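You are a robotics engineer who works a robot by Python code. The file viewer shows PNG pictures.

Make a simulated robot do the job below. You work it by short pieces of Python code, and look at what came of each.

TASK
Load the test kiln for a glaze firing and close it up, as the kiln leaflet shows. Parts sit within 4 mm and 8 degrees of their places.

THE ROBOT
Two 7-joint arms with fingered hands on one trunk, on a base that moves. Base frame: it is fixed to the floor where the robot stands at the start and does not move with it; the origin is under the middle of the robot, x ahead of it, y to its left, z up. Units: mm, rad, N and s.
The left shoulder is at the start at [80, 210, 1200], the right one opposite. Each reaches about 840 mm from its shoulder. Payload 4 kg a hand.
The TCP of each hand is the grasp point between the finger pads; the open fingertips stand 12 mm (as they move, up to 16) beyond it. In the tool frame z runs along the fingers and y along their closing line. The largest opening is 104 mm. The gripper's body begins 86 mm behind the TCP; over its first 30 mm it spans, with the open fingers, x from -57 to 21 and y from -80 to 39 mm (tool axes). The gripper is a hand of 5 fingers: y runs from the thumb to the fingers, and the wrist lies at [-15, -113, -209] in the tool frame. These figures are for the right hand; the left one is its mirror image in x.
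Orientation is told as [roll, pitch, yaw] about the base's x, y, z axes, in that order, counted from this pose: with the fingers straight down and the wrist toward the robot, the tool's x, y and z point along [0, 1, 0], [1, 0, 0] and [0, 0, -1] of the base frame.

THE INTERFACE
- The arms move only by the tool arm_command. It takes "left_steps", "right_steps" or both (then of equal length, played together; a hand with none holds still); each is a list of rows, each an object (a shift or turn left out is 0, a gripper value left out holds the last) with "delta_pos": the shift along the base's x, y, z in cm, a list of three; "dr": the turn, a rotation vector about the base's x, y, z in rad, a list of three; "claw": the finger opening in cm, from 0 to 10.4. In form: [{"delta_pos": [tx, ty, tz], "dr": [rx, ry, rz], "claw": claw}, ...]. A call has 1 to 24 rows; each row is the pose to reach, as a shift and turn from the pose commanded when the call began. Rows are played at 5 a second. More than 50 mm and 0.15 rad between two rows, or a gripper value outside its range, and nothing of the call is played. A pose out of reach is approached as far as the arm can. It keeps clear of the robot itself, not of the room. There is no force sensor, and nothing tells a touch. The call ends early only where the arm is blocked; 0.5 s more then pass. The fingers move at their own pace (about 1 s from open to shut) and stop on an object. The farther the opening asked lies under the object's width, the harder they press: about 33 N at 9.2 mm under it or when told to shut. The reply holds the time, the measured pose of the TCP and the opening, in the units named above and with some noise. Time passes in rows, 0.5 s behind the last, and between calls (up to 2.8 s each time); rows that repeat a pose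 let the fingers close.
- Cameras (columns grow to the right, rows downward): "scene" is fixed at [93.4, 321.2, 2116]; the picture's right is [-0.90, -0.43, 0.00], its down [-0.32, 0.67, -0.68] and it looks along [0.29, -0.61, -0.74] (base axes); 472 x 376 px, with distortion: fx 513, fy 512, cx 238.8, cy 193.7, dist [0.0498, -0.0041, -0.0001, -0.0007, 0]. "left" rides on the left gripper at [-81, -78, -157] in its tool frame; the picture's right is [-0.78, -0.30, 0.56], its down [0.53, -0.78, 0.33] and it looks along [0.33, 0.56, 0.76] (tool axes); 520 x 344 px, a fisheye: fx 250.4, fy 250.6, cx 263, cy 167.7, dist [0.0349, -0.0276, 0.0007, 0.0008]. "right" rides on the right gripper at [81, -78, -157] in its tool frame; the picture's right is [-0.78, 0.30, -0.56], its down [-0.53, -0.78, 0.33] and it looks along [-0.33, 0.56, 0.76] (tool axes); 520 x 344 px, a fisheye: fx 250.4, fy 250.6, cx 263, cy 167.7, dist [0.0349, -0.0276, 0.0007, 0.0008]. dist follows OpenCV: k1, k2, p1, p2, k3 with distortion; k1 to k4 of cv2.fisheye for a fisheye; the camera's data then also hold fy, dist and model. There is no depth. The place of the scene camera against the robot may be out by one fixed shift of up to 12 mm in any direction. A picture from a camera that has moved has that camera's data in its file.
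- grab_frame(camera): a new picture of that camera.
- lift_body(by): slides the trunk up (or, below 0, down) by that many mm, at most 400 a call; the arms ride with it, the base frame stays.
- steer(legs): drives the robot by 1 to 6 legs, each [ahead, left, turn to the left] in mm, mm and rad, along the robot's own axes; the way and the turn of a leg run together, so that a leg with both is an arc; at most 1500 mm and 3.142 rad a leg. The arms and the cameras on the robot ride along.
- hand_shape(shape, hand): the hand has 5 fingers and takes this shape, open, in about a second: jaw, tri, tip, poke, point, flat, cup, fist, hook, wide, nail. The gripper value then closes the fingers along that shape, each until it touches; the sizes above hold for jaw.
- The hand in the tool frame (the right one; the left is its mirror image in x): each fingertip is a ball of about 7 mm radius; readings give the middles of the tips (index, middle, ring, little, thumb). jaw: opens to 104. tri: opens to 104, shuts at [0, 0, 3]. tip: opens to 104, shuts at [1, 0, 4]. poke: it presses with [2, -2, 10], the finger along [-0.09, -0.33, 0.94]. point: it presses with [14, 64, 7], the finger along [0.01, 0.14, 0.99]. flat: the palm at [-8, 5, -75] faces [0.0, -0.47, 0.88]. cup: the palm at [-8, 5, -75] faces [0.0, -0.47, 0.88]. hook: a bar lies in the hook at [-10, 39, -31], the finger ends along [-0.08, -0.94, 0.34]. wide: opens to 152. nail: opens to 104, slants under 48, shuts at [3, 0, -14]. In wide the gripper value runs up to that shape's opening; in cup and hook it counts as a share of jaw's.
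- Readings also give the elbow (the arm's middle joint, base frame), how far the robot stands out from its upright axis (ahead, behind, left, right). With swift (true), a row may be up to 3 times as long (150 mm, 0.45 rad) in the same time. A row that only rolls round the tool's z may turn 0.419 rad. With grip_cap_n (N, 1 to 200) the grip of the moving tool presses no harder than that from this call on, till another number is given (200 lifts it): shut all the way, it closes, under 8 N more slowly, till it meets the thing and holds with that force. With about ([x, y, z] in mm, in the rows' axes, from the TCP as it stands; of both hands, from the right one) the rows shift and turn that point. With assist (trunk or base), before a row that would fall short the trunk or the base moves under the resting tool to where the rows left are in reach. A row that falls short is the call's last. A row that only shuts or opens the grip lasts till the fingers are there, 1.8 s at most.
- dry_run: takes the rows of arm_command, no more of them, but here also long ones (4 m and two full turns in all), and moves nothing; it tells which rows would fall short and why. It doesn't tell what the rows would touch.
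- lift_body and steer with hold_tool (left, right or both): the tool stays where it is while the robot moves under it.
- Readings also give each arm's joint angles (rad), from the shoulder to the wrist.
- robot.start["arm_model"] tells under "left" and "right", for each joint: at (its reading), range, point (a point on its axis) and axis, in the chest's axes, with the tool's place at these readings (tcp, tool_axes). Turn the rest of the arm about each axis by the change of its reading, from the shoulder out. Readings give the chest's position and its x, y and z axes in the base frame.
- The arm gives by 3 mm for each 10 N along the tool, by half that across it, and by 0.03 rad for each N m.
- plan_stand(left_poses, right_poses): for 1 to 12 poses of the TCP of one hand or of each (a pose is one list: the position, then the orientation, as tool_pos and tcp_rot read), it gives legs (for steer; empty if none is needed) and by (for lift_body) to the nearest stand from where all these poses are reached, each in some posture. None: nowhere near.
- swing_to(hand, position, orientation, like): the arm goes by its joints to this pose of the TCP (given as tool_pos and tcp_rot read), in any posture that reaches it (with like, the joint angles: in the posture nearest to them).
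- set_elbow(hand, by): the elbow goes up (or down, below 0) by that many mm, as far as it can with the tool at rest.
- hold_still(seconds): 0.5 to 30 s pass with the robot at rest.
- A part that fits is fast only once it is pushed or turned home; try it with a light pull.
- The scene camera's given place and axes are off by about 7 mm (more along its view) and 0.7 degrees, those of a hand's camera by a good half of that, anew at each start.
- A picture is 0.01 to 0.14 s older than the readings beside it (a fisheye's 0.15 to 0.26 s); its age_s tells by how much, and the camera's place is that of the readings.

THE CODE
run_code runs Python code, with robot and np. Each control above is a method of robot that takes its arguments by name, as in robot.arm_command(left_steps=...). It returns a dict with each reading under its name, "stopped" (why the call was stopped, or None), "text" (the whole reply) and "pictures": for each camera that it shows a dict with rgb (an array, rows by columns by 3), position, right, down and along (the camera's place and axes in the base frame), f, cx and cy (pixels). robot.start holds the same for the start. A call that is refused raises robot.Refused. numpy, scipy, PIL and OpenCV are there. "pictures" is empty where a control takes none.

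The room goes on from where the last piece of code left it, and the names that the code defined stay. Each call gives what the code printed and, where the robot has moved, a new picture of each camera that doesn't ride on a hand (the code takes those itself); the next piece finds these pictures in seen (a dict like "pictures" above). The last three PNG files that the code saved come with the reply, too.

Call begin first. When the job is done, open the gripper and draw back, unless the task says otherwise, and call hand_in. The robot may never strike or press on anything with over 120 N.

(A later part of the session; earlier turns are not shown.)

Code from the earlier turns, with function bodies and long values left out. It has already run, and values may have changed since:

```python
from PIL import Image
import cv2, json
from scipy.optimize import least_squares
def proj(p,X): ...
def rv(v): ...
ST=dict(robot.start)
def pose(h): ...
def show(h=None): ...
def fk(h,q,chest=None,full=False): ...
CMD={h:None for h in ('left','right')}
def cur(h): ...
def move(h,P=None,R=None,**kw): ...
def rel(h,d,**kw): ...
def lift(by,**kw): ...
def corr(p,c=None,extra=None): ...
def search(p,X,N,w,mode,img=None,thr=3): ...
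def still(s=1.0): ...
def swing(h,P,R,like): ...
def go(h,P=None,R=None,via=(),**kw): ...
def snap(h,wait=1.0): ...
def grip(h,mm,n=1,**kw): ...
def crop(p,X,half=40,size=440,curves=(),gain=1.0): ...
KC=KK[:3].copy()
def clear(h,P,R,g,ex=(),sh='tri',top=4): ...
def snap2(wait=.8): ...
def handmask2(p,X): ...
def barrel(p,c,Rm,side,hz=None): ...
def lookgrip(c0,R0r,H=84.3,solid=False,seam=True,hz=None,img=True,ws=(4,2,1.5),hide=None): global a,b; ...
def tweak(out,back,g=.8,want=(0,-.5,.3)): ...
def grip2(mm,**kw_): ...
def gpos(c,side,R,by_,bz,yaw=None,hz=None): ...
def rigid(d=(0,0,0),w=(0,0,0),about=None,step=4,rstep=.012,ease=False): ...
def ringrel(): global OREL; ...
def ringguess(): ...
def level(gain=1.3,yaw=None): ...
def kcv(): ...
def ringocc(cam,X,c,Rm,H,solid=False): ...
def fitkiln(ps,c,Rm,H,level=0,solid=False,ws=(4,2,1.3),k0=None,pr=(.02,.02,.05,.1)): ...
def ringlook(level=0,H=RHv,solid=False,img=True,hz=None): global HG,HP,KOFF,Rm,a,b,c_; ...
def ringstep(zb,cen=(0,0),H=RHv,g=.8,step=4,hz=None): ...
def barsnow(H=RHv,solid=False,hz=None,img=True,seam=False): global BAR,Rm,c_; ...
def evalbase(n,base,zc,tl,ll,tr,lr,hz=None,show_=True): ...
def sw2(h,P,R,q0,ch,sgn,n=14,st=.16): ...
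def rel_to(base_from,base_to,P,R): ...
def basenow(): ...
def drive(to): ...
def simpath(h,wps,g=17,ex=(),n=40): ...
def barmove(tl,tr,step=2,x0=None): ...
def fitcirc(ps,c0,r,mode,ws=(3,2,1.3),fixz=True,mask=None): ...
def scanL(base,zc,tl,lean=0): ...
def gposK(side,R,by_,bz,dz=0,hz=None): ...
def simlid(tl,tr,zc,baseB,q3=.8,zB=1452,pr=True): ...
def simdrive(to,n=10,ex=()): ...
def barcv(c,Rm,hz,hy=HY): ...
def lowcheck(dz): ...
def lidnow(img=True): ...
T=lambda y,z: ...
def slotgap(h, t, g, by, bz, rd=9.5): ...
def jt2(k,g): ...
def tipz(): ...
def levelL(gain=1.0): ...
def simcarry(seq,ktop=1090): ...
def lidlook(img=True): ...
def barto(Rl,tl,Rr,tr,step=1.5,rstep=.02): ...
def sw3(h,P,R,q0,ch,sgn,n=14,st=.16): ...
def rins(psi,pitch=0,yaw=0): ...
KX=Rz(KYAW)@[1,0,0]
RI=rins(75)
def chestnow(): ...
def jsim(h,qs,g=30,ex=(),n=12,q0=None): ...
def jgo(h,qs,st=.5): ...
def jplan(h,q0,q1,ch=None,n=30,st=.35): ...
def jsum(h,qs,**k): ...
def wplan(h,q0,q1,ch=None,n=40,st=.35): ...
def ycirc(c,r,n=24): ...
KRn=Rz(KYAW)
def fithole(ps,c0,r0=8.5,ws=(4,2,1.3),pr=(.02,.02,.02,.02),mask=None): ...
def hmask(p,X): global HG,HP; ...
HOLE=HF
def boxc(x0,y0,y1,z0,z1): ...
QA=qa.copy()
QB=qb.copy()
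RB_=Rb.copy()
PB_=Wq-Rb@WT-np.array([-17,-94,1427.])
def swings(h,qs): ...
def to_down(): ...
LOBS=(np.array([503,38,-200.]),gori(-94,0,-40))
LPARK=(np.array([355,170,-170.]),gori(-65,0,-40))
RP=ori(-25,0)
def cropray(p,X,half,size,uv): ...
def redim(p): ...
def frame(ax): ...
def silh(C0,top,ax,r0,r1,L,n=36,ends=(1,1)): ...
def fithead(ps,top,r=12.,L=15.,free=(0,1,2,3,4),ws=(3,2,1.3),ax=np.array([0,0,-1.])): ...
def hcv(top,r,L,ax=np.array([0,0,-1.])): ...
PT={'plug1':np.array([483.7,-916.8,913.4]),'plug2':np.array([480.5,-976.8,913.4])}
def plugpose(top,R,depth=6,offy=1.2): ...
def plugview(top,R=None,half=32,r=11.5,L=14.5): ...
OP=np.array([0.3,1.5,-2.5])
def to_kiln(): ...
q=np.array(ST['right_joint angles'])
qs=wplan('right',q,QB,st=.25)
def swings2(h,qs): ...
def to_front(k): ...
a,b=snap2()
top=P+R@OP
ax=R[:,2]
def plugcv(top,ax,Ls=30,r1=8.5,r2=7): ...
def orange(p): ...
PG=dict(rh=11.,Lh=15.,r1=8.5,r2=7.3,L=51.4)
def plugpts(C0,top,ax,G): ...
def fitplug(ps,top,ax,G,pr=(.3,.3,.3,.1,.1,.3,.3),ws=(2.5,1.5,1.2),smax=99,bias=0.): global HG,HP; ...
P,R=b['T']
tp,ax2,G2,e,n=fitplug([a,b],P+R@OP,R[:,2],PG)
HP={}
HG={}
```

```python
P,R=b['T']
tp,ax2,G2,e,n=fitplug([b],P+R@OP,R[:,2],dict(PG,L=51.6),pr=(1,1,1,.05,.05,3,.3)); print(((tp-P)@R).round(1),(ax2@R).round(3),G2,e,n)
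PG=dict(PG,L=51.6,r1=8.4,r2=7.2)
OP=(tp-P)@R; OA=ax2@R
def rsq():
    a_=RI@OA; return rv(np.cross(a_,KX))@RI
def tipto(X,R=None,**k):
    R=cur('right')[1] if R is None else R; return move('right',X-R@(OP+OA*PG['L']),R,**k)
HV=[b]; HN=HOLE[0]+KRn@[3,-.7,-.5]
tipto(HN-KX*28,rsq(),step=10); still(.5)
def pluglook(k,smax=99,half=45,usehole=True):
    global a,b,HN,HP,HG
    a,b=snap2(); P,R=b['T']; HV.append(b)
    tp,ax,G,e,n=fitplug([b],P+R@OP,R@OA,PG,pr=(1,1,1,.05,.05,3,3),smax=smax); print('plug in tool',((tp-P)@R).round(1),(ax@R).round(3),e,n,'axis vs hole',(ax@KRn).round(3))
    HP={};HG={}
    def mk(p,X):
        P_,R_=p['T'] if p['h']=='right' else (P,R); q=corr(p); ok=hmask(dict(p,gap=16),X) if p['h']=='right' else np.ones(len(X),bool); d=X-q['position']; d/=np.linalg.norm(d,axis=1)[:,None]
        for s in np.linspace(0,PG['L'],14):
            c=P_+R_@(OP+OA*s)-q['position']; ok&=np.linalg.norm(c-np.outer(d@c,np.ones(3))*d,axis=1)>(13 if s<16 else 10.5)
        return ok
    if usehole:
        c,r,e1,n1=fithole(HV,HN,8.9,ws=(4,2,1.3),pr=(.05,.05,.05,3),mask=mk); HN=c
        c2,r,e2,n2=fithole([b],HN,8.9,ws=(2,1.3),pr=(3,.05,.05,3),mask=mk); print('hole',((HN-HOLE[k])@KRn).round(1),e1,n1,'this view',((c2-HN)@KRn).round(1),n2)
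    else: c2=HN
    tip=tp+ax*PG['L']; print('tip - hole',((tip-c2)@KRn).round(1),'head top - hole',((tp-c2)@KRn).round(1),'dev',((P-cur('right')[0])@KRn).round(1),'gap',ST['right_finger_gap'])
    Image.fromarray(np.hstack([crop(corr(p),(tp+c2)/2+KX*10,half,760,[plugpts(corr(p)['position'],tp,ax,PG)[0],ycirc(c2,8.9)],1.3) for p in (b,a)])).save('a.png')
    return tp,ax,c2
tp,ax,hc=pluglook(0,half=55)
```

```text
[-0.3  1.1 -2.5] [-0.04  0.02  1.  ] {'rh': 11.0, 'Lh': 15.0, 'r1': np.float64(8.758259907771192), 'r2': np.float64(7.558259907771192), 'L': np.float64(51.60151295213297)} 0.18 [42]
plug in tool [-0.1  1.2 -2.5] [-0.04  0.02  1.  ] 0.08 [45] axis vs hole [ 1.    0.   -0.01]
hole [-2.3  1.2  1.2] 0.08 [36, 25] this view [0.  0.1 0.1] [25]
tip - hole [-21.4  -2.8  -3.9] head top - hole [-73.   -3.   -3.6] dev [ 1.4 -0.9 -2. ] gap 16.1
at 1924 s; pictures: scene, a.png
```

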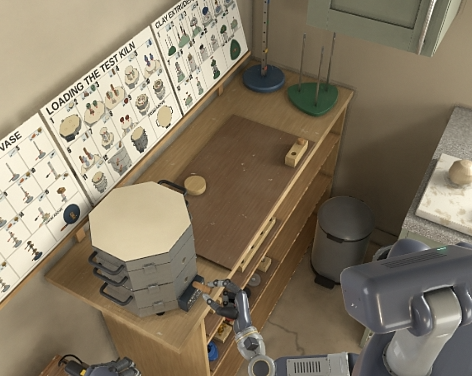

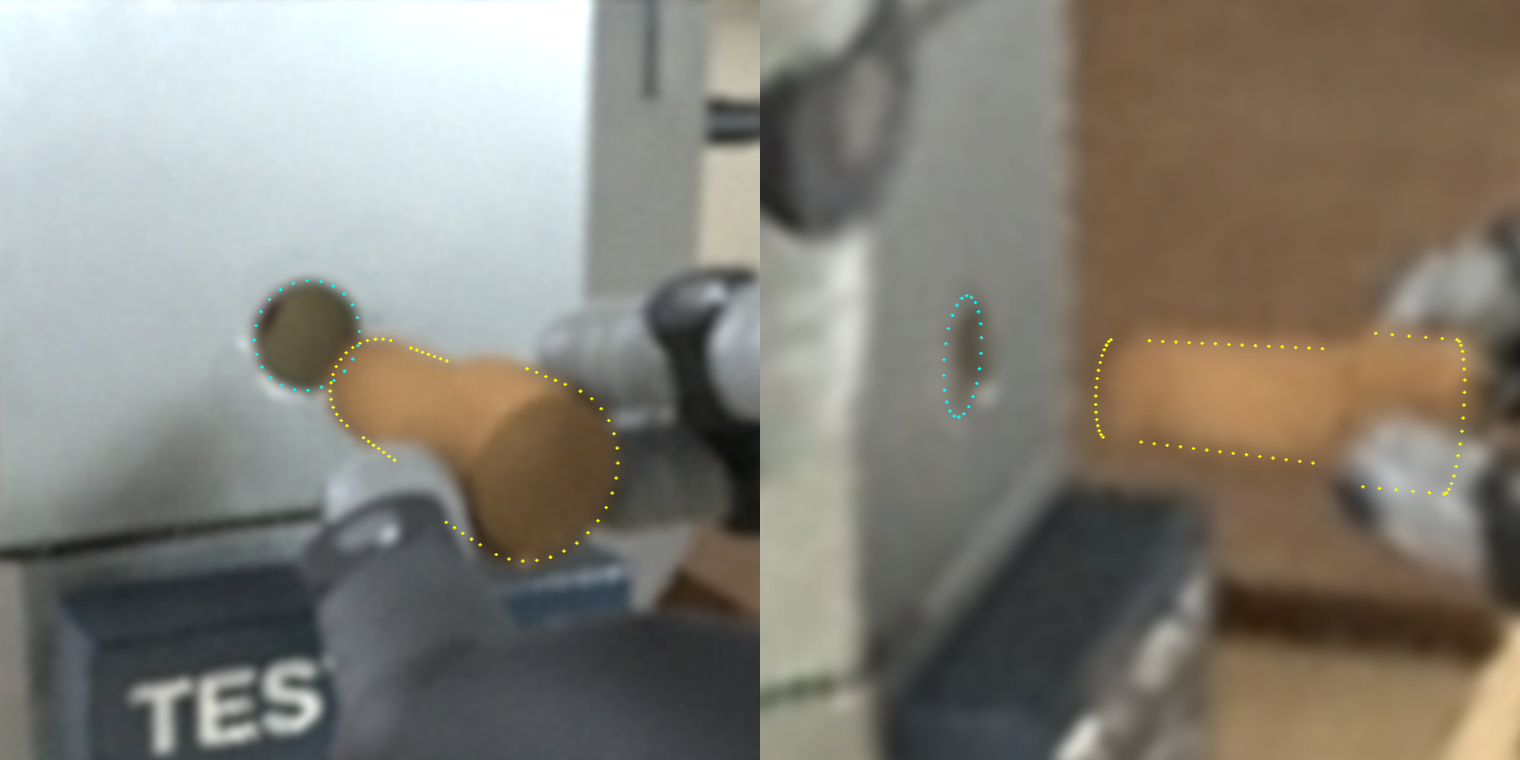

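```python
def plugstep(gap,g=1.,step=3,turn=0.):
    tip=tp+ax*PG['L']; e=(tip-hc)@KRn; d=KRn@np.array([-gap-e[0],-e[1]*g,-e[2]*g]); P,R=cur('right')
    w=np.cross(ax,KX)*turn; Q=rv(w); move('right',tip+Q@(P-tip)+d,Q@R,step=step); still(.5)
plugstep(7); tp,ax,hc=pluglook(0)
```

```text
plug in tool [-0.2  1.3 -2.6] [ 0.01 -0.02  1.  ] 0.19 [47] axis vs hole [1.   0.06 0.03]
Traceback (most recent call last):
  File "code297", line 4, in <module>
    plugstep(7); tp,ax,hc=pluglook(0)
                          ~~~~~~~~^^^
  File "code296", line 23, in pluglook
    c2,r,e2,n2=fithole([b],HN,8.9,ws=(2,1.3),pr=(3,.05,.05,3),mask=mk); print('hole',((HN-HOLE[k])@KRn).round(1),e1,n1,'this view',((c2-HN)@KRn).round(1),n2)
               ~~~~~~~^^^^^^^^^^^^^^^^^^^^^^^^^^^^^^^^^^^^^^^^^^^^^^^^
  File "code281", line 12, in fithole
    s=least_squares(g,x,loss='cauchy',f_scale=.5); x=s.x
  File "code281", line 11, in <lambda>
    g=lambda y:np.r_[np.concatenate([((proj(q,c0+KRn@y[:3]+N_*(r0+y[3]))-m_)*n_).sum(1) for q,N_,m_,n_ in ob if len(N_)]),y*np.array(pr)]
                     ~~~~~~~~~~~~~~^^^^^^^^^^^^^^^^^^^^^^^^^^^^^^^^^^^^^^^^^^^^^^^^^^^^^^^^^^^^^^^^^^^^^^^^^^^^^^^^^^^^^^
ValueError: need at least one array to concatenate
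at 1927 s; pictures: scene
```

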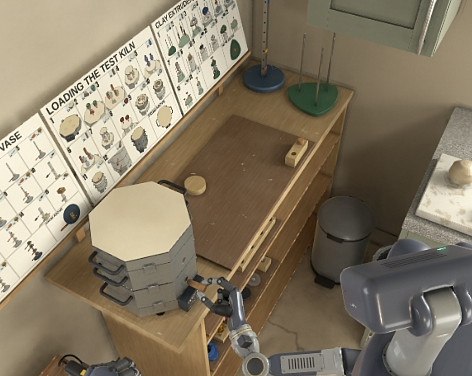

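```python
HV.pop()
def plugshow(half=40):
    global a,b,tp,ax
    a,b=snap2(); P,R=b['T']; tp=P+R@OP; ax=R@OA; tip=tp+ax*PG['L']
    print('tip - hole',((tip-hc)@KRn).round(1),'head top - hole',((tp-hc)@KRn).round(1),'axis',(ax@KRn).round(3),'dev',((P-cur('right')[0])@KRn).round(1),'gap',ST['right_finger_gap'],np.array(ST['right_fingertips'])[[0,1,4]].tolist())
    Image.fromarray(np.hstack([crop(corr(p),(tp+hc)/2+KX*5,half,760,[plugpts(corr(p)['position'],tp,ax,PG)[0],ycirc(hc,8.9)],1.3) for p in (b,a)])).save('a.png')
plugshow()
```

```text
tip - hole [-6.9  1.4 -0.1] head top - hole [-58.5   1.3   0.2] axis [ 1.    0.   -0.01] dev [ 1.4  0.4 -2.1] gap 16.5 [[8.1, 14.7, 3.9], [-8.9, 14.6, 4.1], [0.5, -15.6, 3.1]]
at 1928 s; pictures: scene, a.png
```

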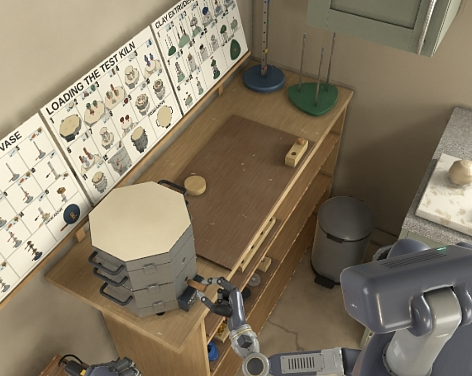

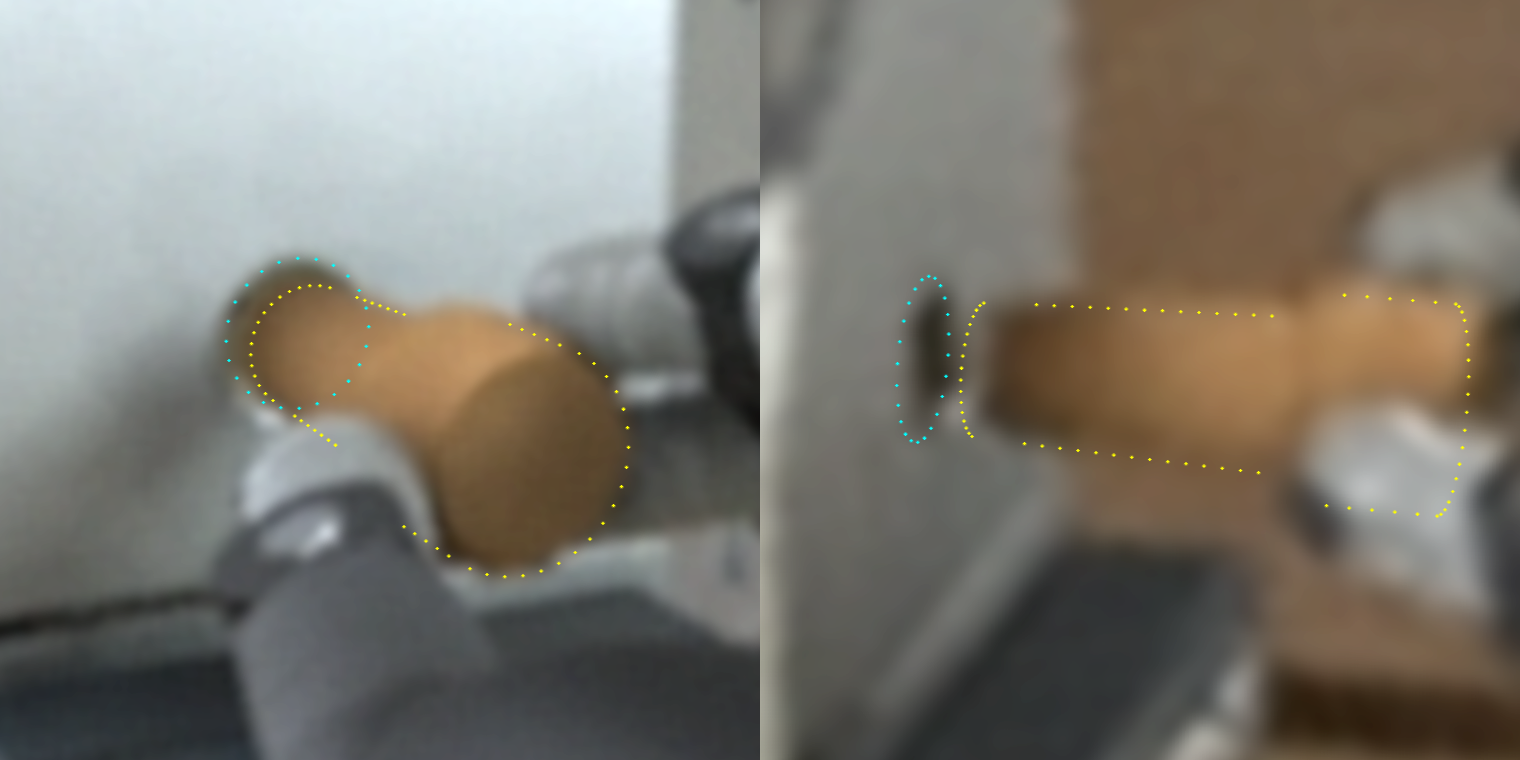

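```python
plugstep(3,g=1.0,step=2); plugshow(); plugstep(-10,g=.5,step=2); plugshow()
```

```text
tip - hole [-3.5 -1.  -0.6] head top - hole [-55.1  -1.   -0.3] axis [ 1.    0.   -0.01] dev [ 0.9 -0.5 -2.7] gap 16.6 [[8.1, 14.7, 3.9], [-8.9, 14.6, 4.1], [-0.7, -14.8, 3.4]]
tip - hole [10.4 -0.5 -0.3] head top - hole [-41.2  -0.5  -0.1] axis [ 1.    0.   -0.01] dev [ 1.3 -0.5 -2.7] gap 16.6 [[8.1, 14.7, 3.9], [-8.9, 14.6, 4.1], [-0.7, -14.8, 3.4]]
at 1933 s; pictures: scene, a.png
```

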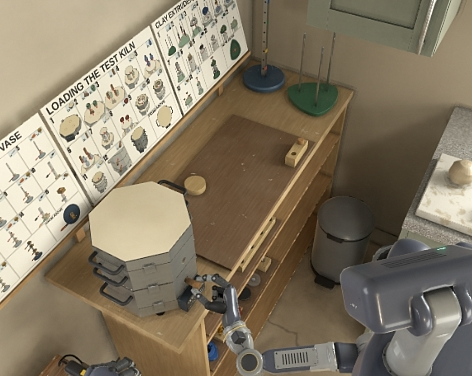

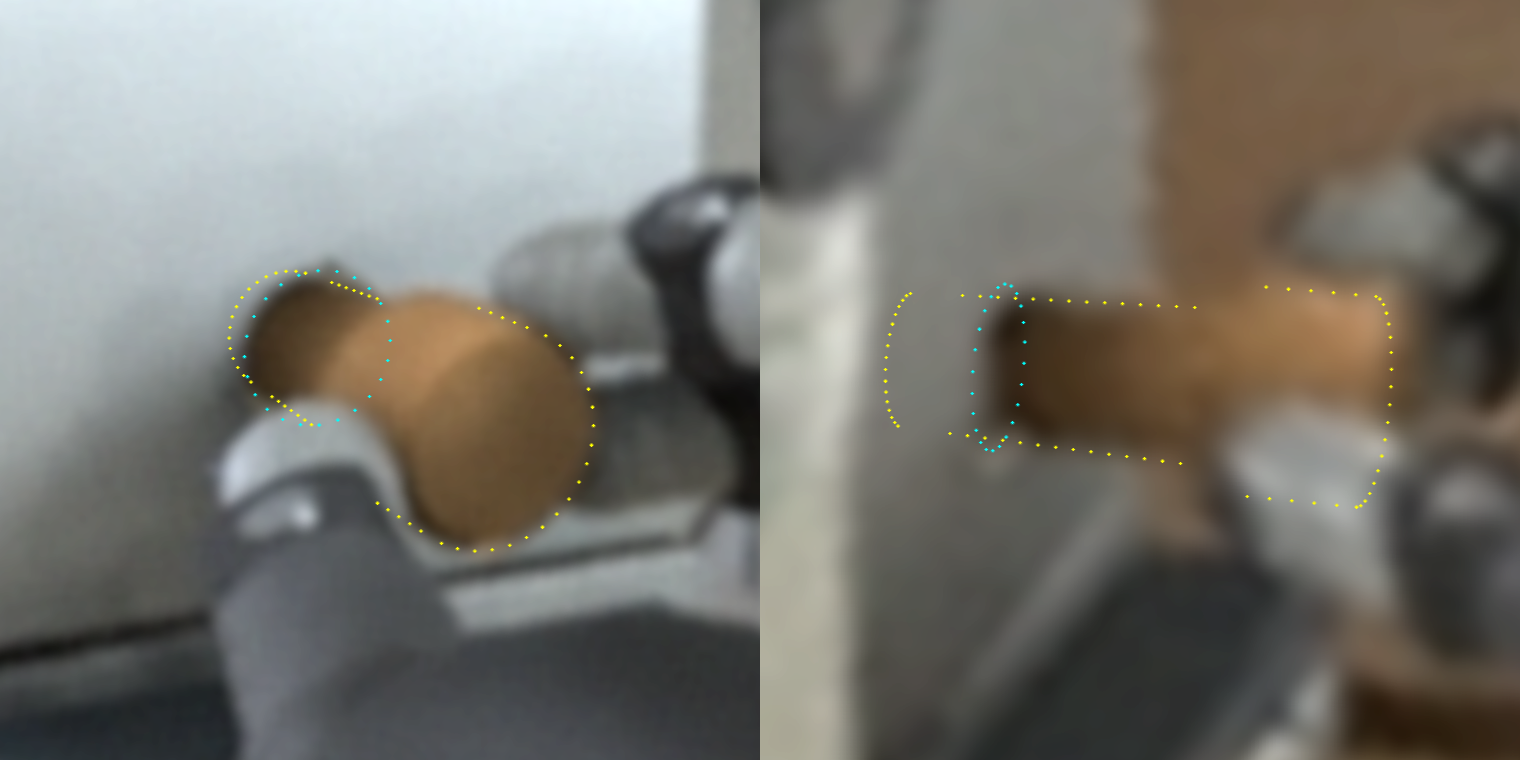

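```python
plugstep(-23,g=.5,step=2.5); plugshow(); plugstep(-33,g=.3,step=2); plugshow(35)
```

```text
tip - hole [23.3 -1.1  0.4] head top - hole [-28.3  -1.1   0.7] axis [ 1.   -0.   -0.01] dev [ 1.5 -1.3 -2.2] gap 16.6 [[8.1, 14.7, 3.9], [-8.8, 14.9, 3.2], [-0.7, -14.8, 3.4]]
tip - hole [31.4  0.2 -0.3] head top - hole [-20.2   0.1  -0. ] axis [ 1.    0.   -0.01] dev [-0.1 -0.4 -2.7] gap 16.6 [[8.1, 14.7, 3.9], [-8.8, 14.9, 3.2], [-0.7, -14.8, 3.4]]
at 1939 s; pictures: scene, a.png
```

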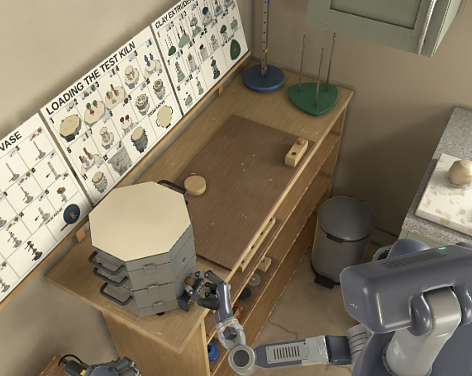

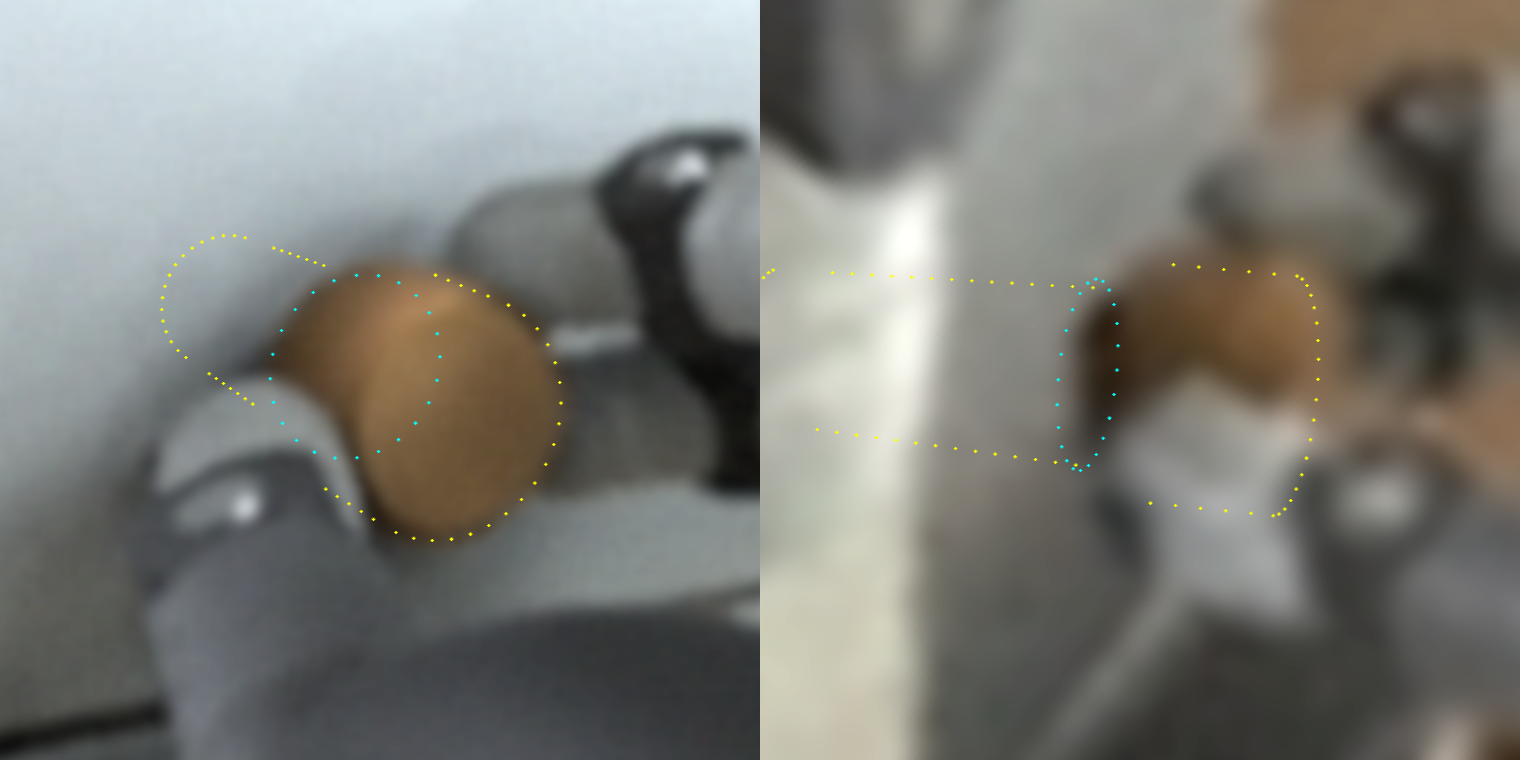

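```python
for i in range(3):
    rel('right',KX*3,step=1.5); still(.5); plugshow(35)
```

```text
tip - hole [35.7  0.9 -0.2] head top - hole [-15.9   0.9   0.1] axis [ 1.    0.   -0.01] dev [ 1.2  0.4 -2.6] gap 16.6 [[8.1, 14.7, 3.9], [-8.8, 14.9, 3.2], [-0.7, -14.8, 3.4]]
tip - hole [36.9 -0.1 -0.5] head top - hole [-14.7  -0.1  -0.3] axis [ 1.   -0.   -0.01] dev [-0.6 -0.7 -3. ] gap 17.0 [[7.8, 14.4, 3.7], [-8.8, 14.9, 3.2], [-0.7, -14.8, 3.4]]
tip - hole [37.1 -0.7 -0.4] head top - hole [-14.5  -0.4  -0.2] axis [ 1.   -0.01 -0.01] dev [-3.4 -1.  -2.9] gap 17.1 [[7.9, 14.0, 3.4], [-8.8, 14.9, 3.2], [-0.7, -14.8, 3.4]]
at 1944 s; pictures: scene, a.png
```

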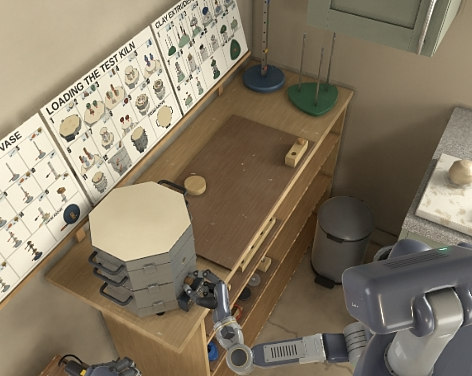

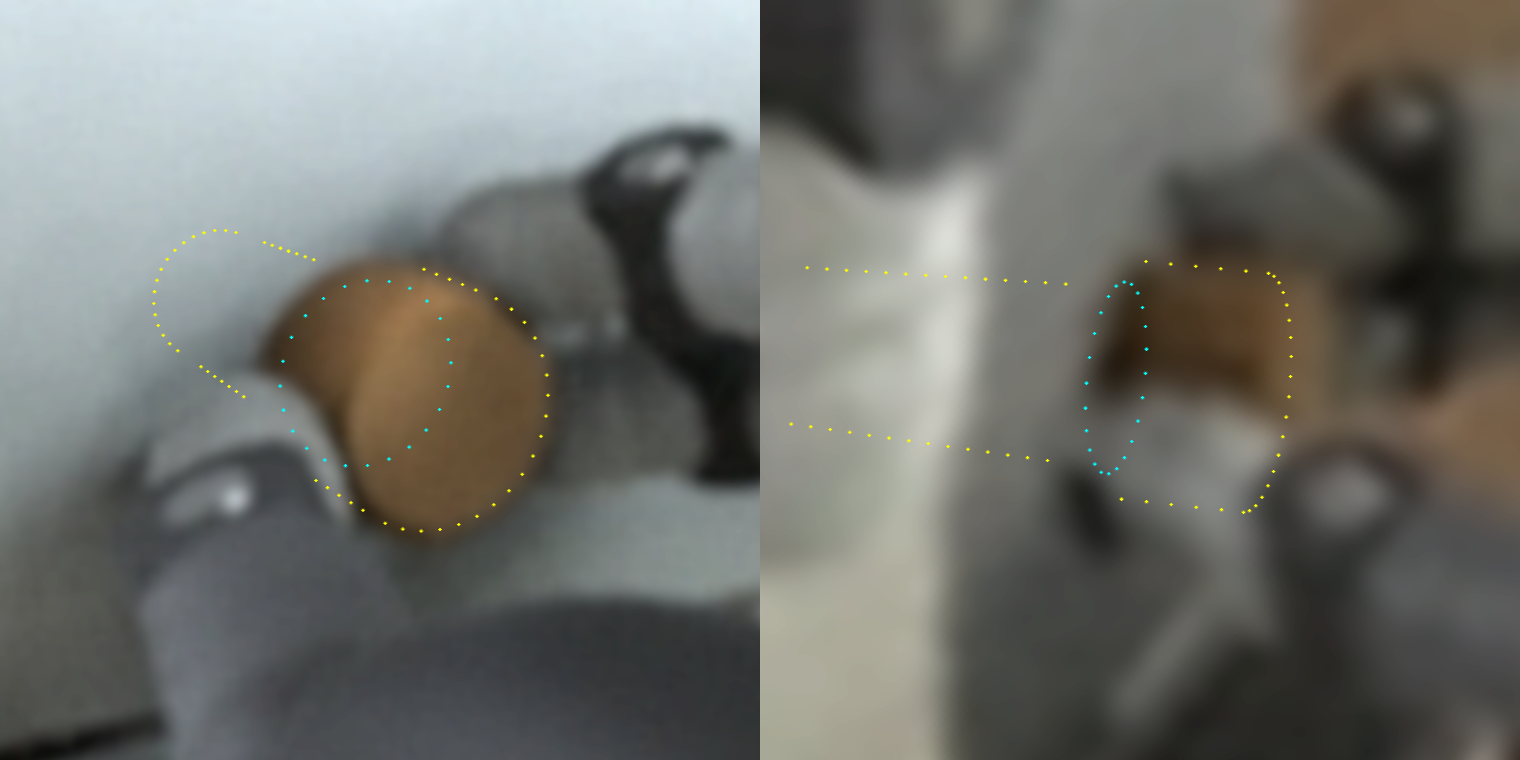

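```python
rel('right',-KX*4.5,step=1.5); still(.5); plugshow(35)
rel('right',-KX*2.5,step=1); still(.5); plugshow(35)
```

```text
tip - hole [36.3 -0.6 -0.3] head top - hole [-15.3  -0.5  -0. ] axis [ 1.   -0.   -0.01] dev [ 0.3 -1.1 -2.7] gap 16.9 [[8.2, 14.8, 4.4], [-8.8, 14.9, 3.2], [-0.7, -14.8, 3.4]]
tip - hole [35.1  0.  -0.6] head top - hole [-16.5  -0.   -0.3] axis [ 1.    0.   -0.01] dev [ 1.6 -0.6 -3. ] gap 16.8 [[8.2, 14.8, 4.4], [-8.7, 16.0, 3.1], [-0.7, -14.8, 3.4]]
at 1949 s; pictures: scene, a.png
```

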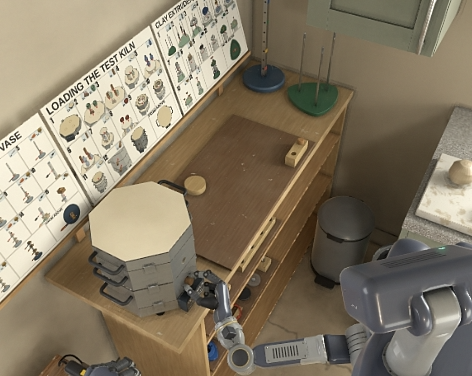

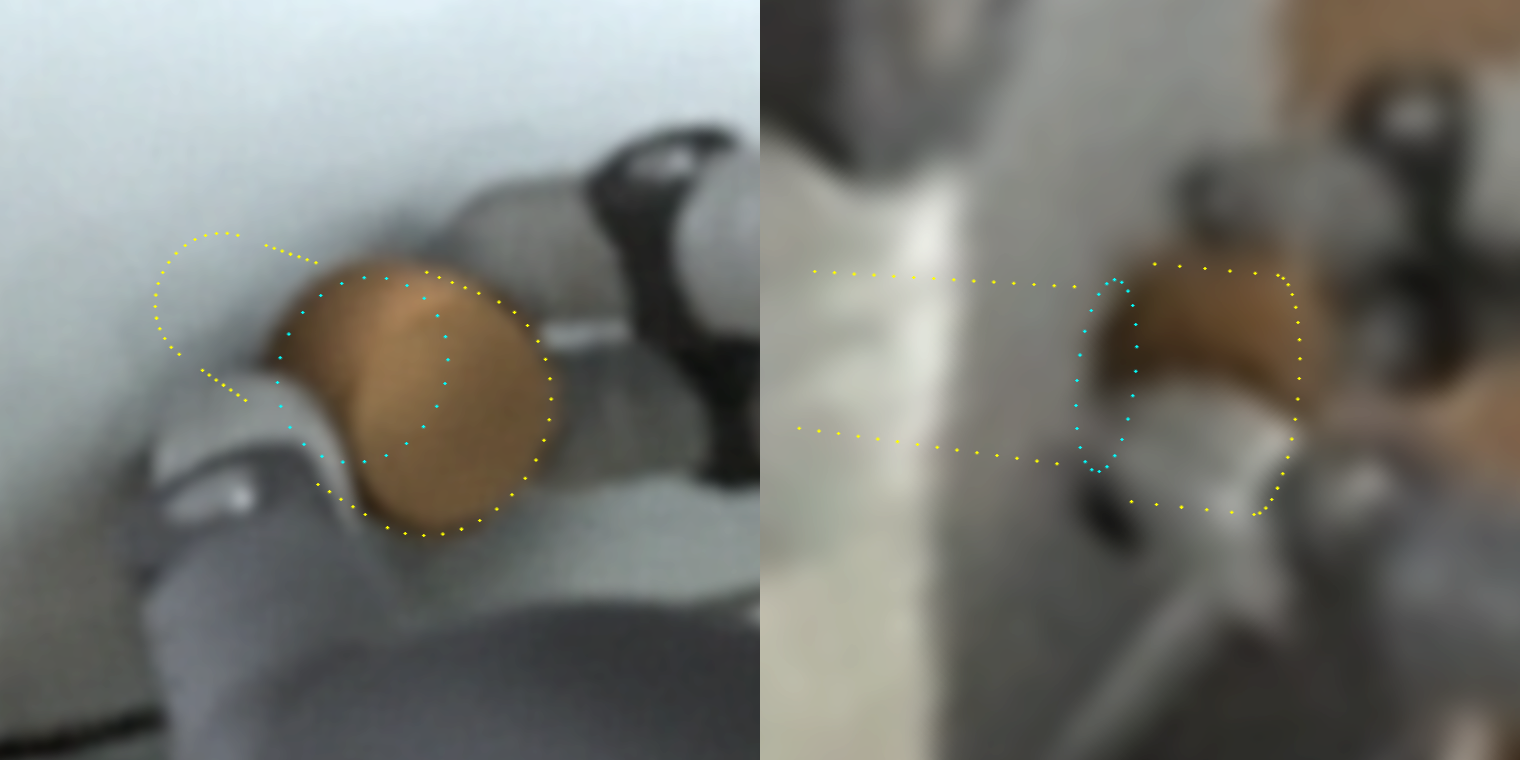

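```python
rel('right',-KX*2.5,step=1); still(.5); plugshow(35); im1=np.array(Image.open('a.png'))
rel('right',KX*9,step=1.5); still(.7); plugshow(35); im2=np.array(Image.open('a.png'))
Image.fromarray(cv2.resize(np.vstack([im1,im2]),None,fx=.75,fy=.75,interpolation=cv2.INTER_AREA)).save('a.png')
```

```text
tip - hole [31.6  0.5  0. ] head top - hole [-20.    0.5   0.3] axis [ 1.   -0.   -0.01] dev [ 0.6 -0.1 -2.4] gap 16.8 [[8.2, 14.8, 4.4], [-8.7, 16.0, 3.1], [-0.7, -14.8, 3.4]]
tip - hole [38.  -0.4  0.2] head top - hole [-13.6  -0.3   0.5] axis [ 1.   -0.   -0.01] dev [-2.  -0.8 -2.2] gap 16.6 [[8.2, 14.8, 4.4], [-9.2, 14.6, 3.3], [-0.7, -14.8, 3.4]]
at 1954 s; pictures: scene, a.png
```

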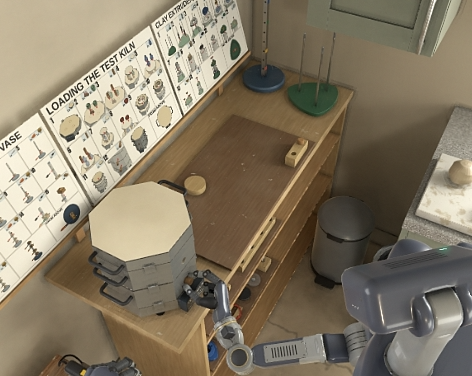

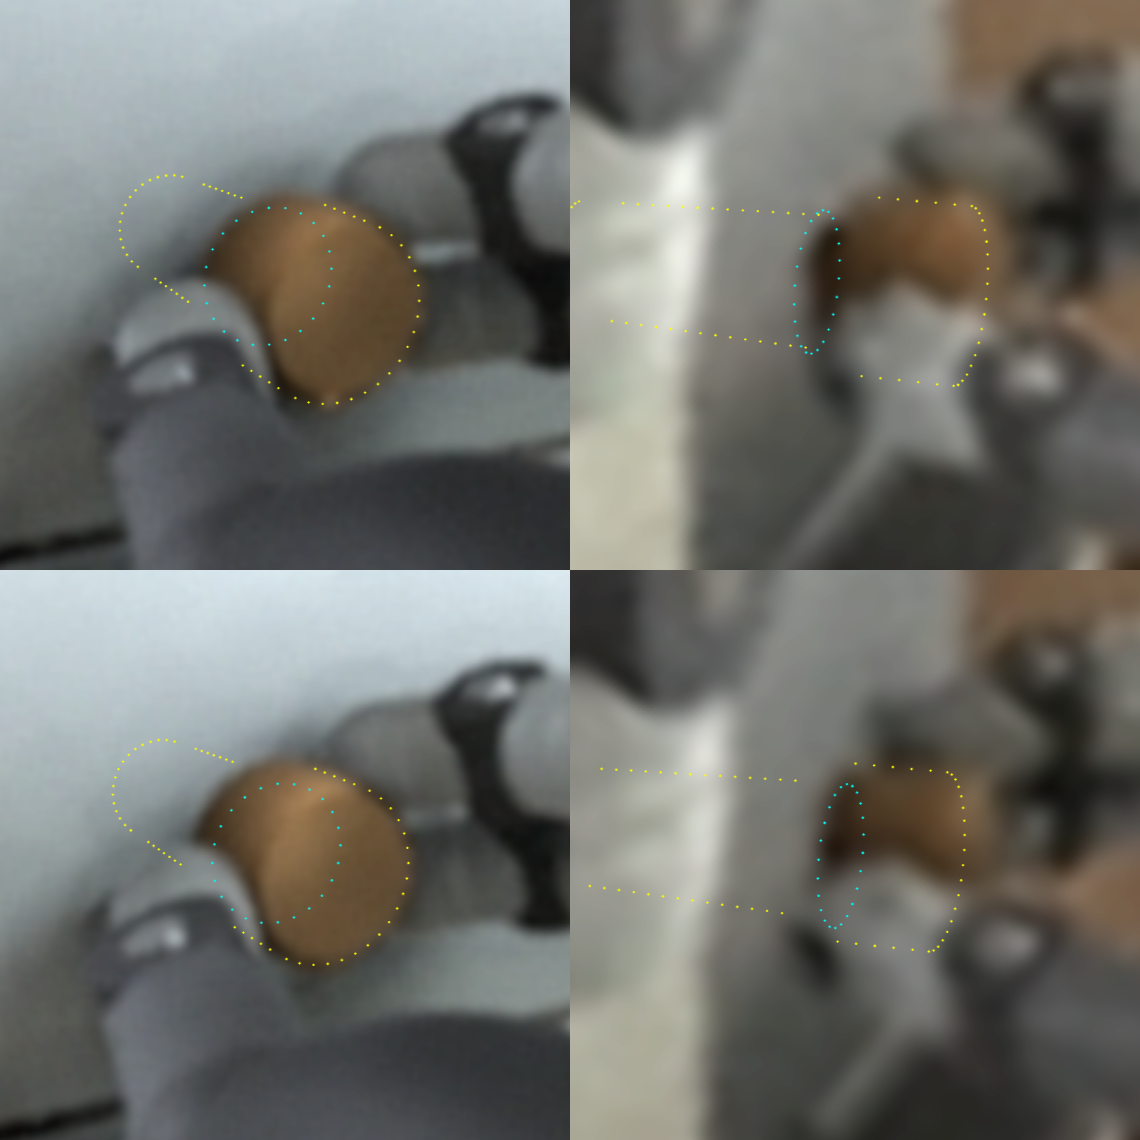

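```python
rel('right',-KX*2,step=1.5); grip('right',32); still(.5)
rel('right',-KX*28,step=5); still(.5)
def headshow(hc,half=35,Lh=15):
    global a,b
    a,b=snap2(); top=hc-KX*Lh
    cv_=[hcv(top,9.8,Lh,KX)[0],hcv(top,11,Lh,KX)[1]]
    Image.fromarray(np.hstack([crop(corr(p),hc-KX*8,half,760,cv_,1.3) for p in (b,a)])).save('a.png')
    P,R=b['T']; print('tcp - hole',((P-hc)@KRn).round(1),'dev',((P-cur('right')[0])@KRn).round(1))
headshow(hc); HC0=hc.copy()
```

```text
tcp - hole [-37.5   1.8   0.7] dev [ 1.6  0.  -2.1]
at 1959 s; pictures: scene, a.png
```

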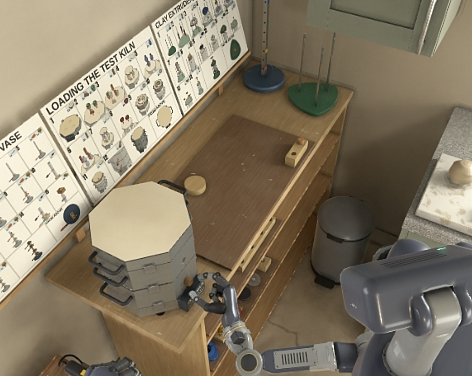

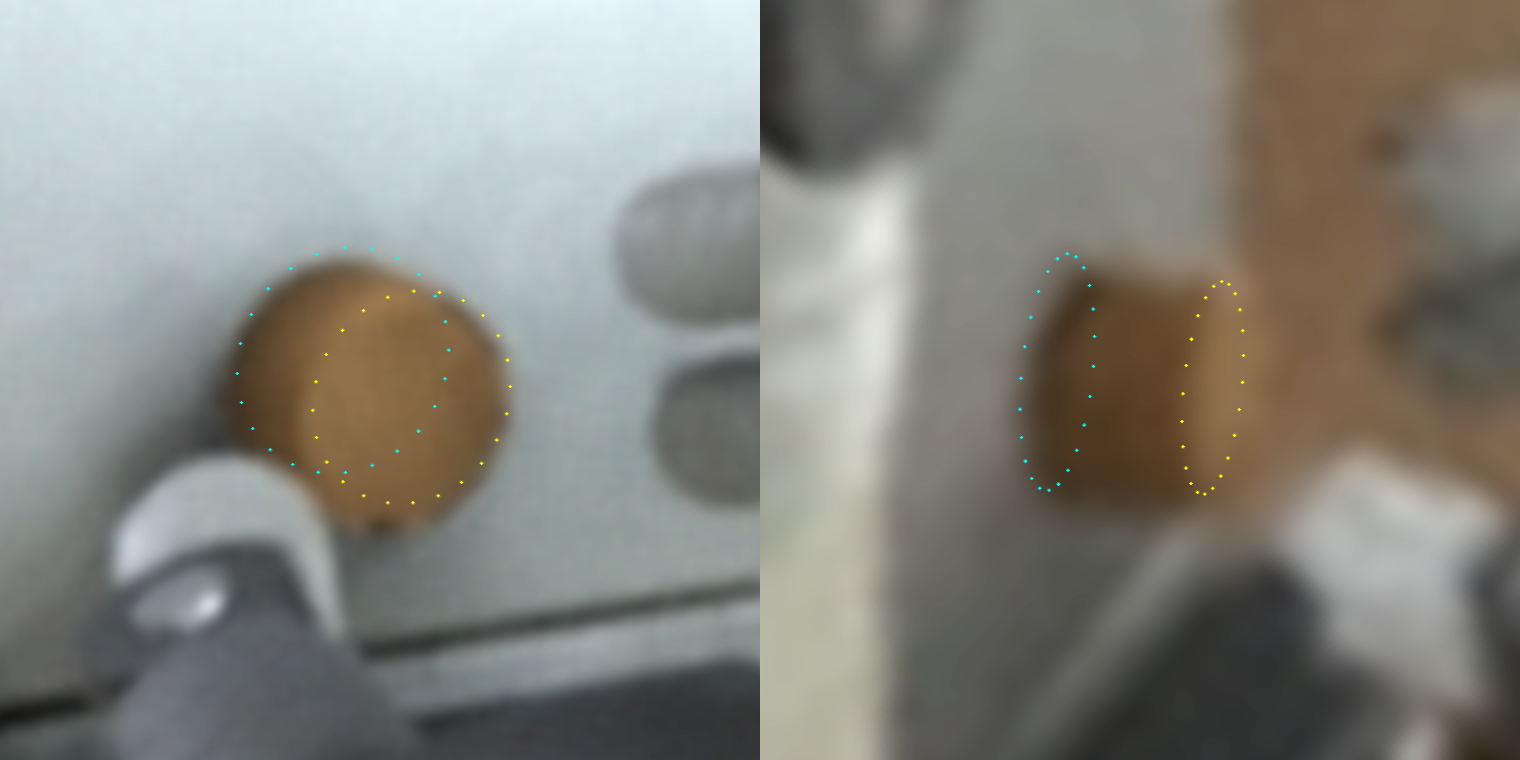

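```python
def presshome(hc,n=6):
    grip('right',0,grip_cap_n=15); still(.8); print(np.array(ST['right_fingertips'])[[0,1,4]].tolist())
    P,R=pose('right'); e=(P-hc)@KRn; rel('right',KRn@[-30-e[0],-e[1],-1-e[2]],step=3); still(.5)
    P,R=pose('right'); d0=((P-cur('right')[0])@KRn)[0]
    for i in range(n):
        rel('right',KX*1.8,step=1); P,R=pose('right'); d=((P-cur('right')[0])@KRn)[0]-d0; print(((P-hc)@KRn).round(1),round(d,1))
        if d<-4.5: break
    rel('right',-KX*28,step=4); still(.5)
presshome(HC0); headshow(HC0)
```

```text
[[8.6, 2.4, 3.7], [-8.0, 0.8, 3.7], [0.9, -4.1, 1.7]]
[-28.2  -1.1  -0.2] 0.7
[-27.8  -0.8  -0. ] -0.7
[-27.8  -0.   -0.9] -2.5
[-27.8   0.1  -1. ] -4.3
[-27.5  -0.3  -0.8] -5.8
tcp - hole [-49.6  -0.1  -0.6] dev [ 1.3 -0.2 -2.3]
at 1970 s; pictures: scene, a.png
```

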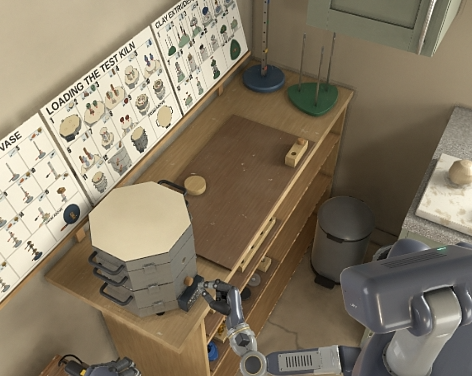

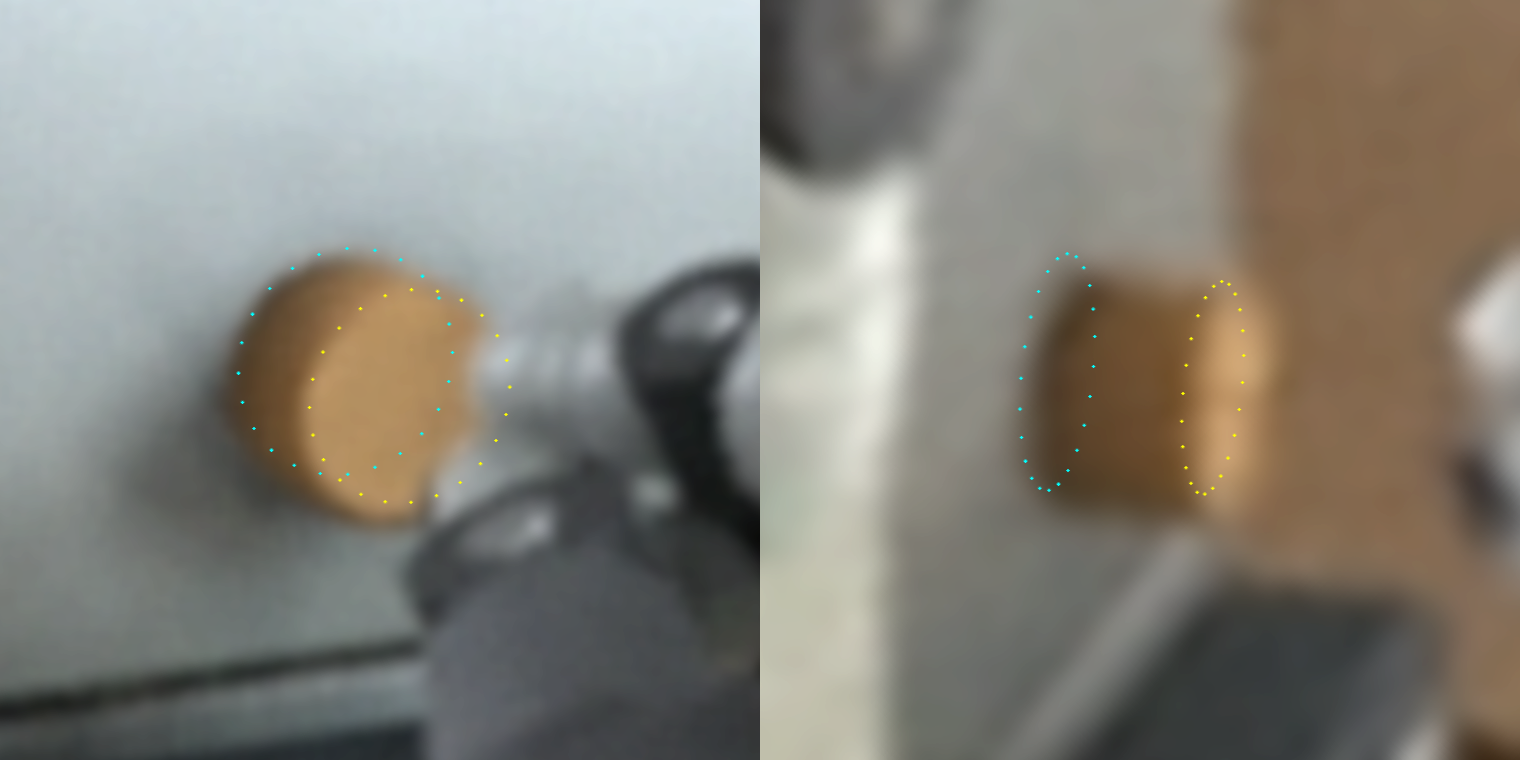

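```python
def to_down():
    P,R=cur('right'); X=(P-KC)@KRn; X[0]=-119.8-95; go('right',KC+KRn@X,R,step=20)
    zc=ST['chest position'][2]
    go('right',np.array([-17,-94,zc])+PB_,RB_,via=[(np.array([450,-500,1060.]),rins(50,0,-10))],step=30)
    r=lift(1427-ST['chest position'][2])
    q=np.array(ST['right_joint angles']); qs=wplan('right',q,QA,st=.25); jsum('right',qs); swings2('right',qs); show()
to_down()
```

```text
right (193.6, 'tab') (219, 'kiln') other arm 440 box [ 551. -690. 1307.] [ 591. -662. 1328.]
right (202.2, 'tab') (208, 'kiln') other arm 432 box [ 591. -662. 1280.] [ 617. -627. 1307.]
right (174.0, 'kiln') (197, 'kiln') other arm 421 box [ 617. -627. 1239.] [ 626. -589. 1280.]
right (134.1, 'kiln') (191, 'kiln') other arm 408 box [ 606. -589. 1186.] [ 625. -564. 1239.]
right (127.8, 'kiln') (190, 'kiln') other arm 401 box [ 554. -571. 1137.] [ 606. -560. 1186.]
right (140.5, 'kiln') (197, 'kiln') other arm 403 box [ 512. -591. 1122.] [ 554. -571. 1137.]
0 [ 0.86  0.57 -0.44  1.23  0.44  0.22  0.27]
2 [ 1.11  0.79 -0.96  1.29  0.72 -0.26  0.41]
3 [ 1.22  1.02 -1.3   1.31  0.84 -0.48  0.56]
4 [ 1.23  1.2  -1.5   1.33  0.94 -0.75  0.58]
5 [ 1.23  1.36 -1.64  1.34  1.01 -0.9   0.63]
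left [ 489.8   17.  1237.2] [ -0.1 -40.1 -94.1] gap 12.4 q [ 0.82  0.88 -0.84  1.26  1.99 -1.61 -1.28] elb [ 241.1  276.1 1224. ]
right [ 510.2 -592.4 1123.8] [ -0.2  -0.2 -25. ] gap 0.3 q [ 1.23  1.36 -1.64  1.34  1.01 -0.9   0.63] elb [ 101.6 -589.9 1364.7]
base [-18.0, -84.6, -0.089] chest [-12.0, -84.6, 1426.5] t 1984.9
at 1985 s; pictures: scene
```

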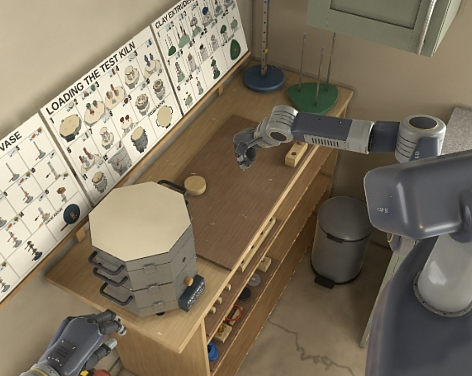

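```python
go('left',LPARK[0]+[0,0,ST['chest position'][2]],LPARK[1])
simdrive((58,-420,-5)); drive((58,-420,-5)); CMD['left']=CMD['right']=None
go('right',[470,-975,1160],RP); grip('right',34,grip_cap_n=200); lowcheck(-165)
r=lift(-165); print(r['stopped']); show()
PP=[snap('right',.7)]
for P in ([455,-1010,965],[485,-1020,965]):
    go('right',P,RP,step=20); PP.append(snap('right',.7)); print(clear('right',*pose('right'),34,top=2))
X2=PT['plug2']
Image.fromarray(np.hstack([crop(corr(p),X2-[0,0,8],40,520,hcv(X2,10,15),1.2) for p in PP])).save('a.png')
```

```text
left (172.6, 'tab') (233, 'board') [ 429. -165. 1258.]
right (161.6, 'leaflet') (157, 'cab') [ 587. -926. 1123.]
base [  61.  -412.    -4.8]
    left if trunk -165 [(69, 'board'), (233, 'kiln'), (297, 'load')] [(115.7, 'kiln'), (123.9, 'tab')]
    right if trunk -165 [(165, 'cab'), (237, 'board'), (255, 'stack')] [(66.3, 'plug2'), (82.3, 'block')]
None
left [ 428.4 -162.9 1095. ] [  0.1 -40.  -64.4] gap 12.4 q [ 1.62  0.51 -0.74  1.84  1.89 -1.83 -0.99] elb [146.8 -80.2 992.9]
right [ 470.6 -978.6  992.6] [  0.    0.1 -25.2] gap 33.4 q [ 1.64  1.42 -1.63  1.58  1.18 -0.9   0.4 ] elb [  57.5 -921.8 1218. ]
base [61.0, -412.3, -0.083] chest [63.3, -419.0, 1262.1] t 1994.4
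[(44.1, 'plug2'), (55.3, 'block')]
[(48.3, 'plug2'), (58.6, 'block')]
at 1998 s; pictures: scene, a.png
```

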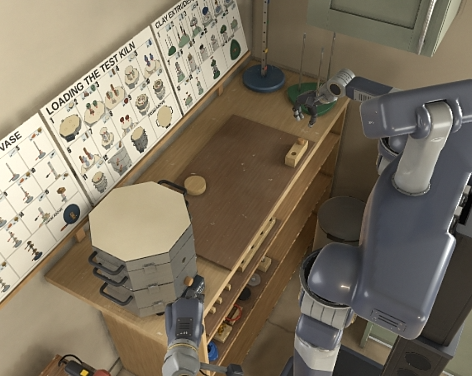

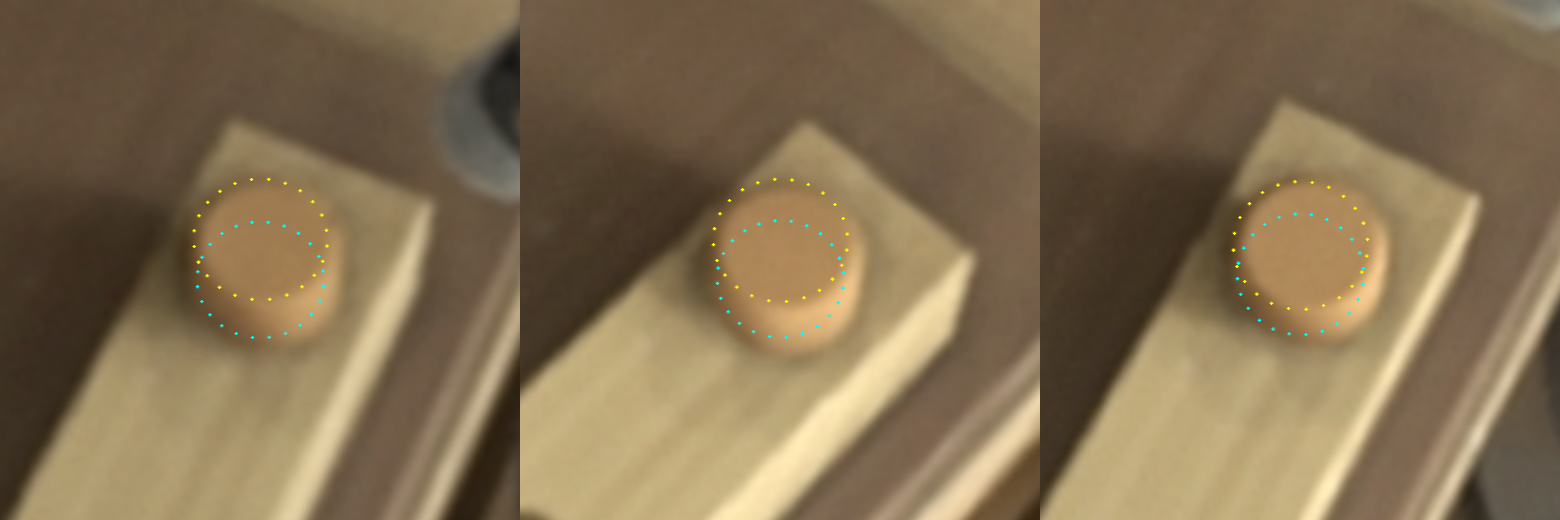

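```python
PT['plug2']=np.array([479.7,-976.8,913.4])
go('right',plugpose(PT['plug2'],RP)+[0,0,42],RP,step=15)
move('right',plugpose(PT['plug2'],RP)+[0,0,18],RP,step=8); p,im1=plugview(PT['plug2'],r=11,L=15); PP.append(p)
Image.fromarray(im1).save('a.png')
```

```text
top in tool [-0.1  1.4 15.5] dev [-0.1  0.1  0.2] gap 33.4
at 2001 s; pictures: scene, a.png
```

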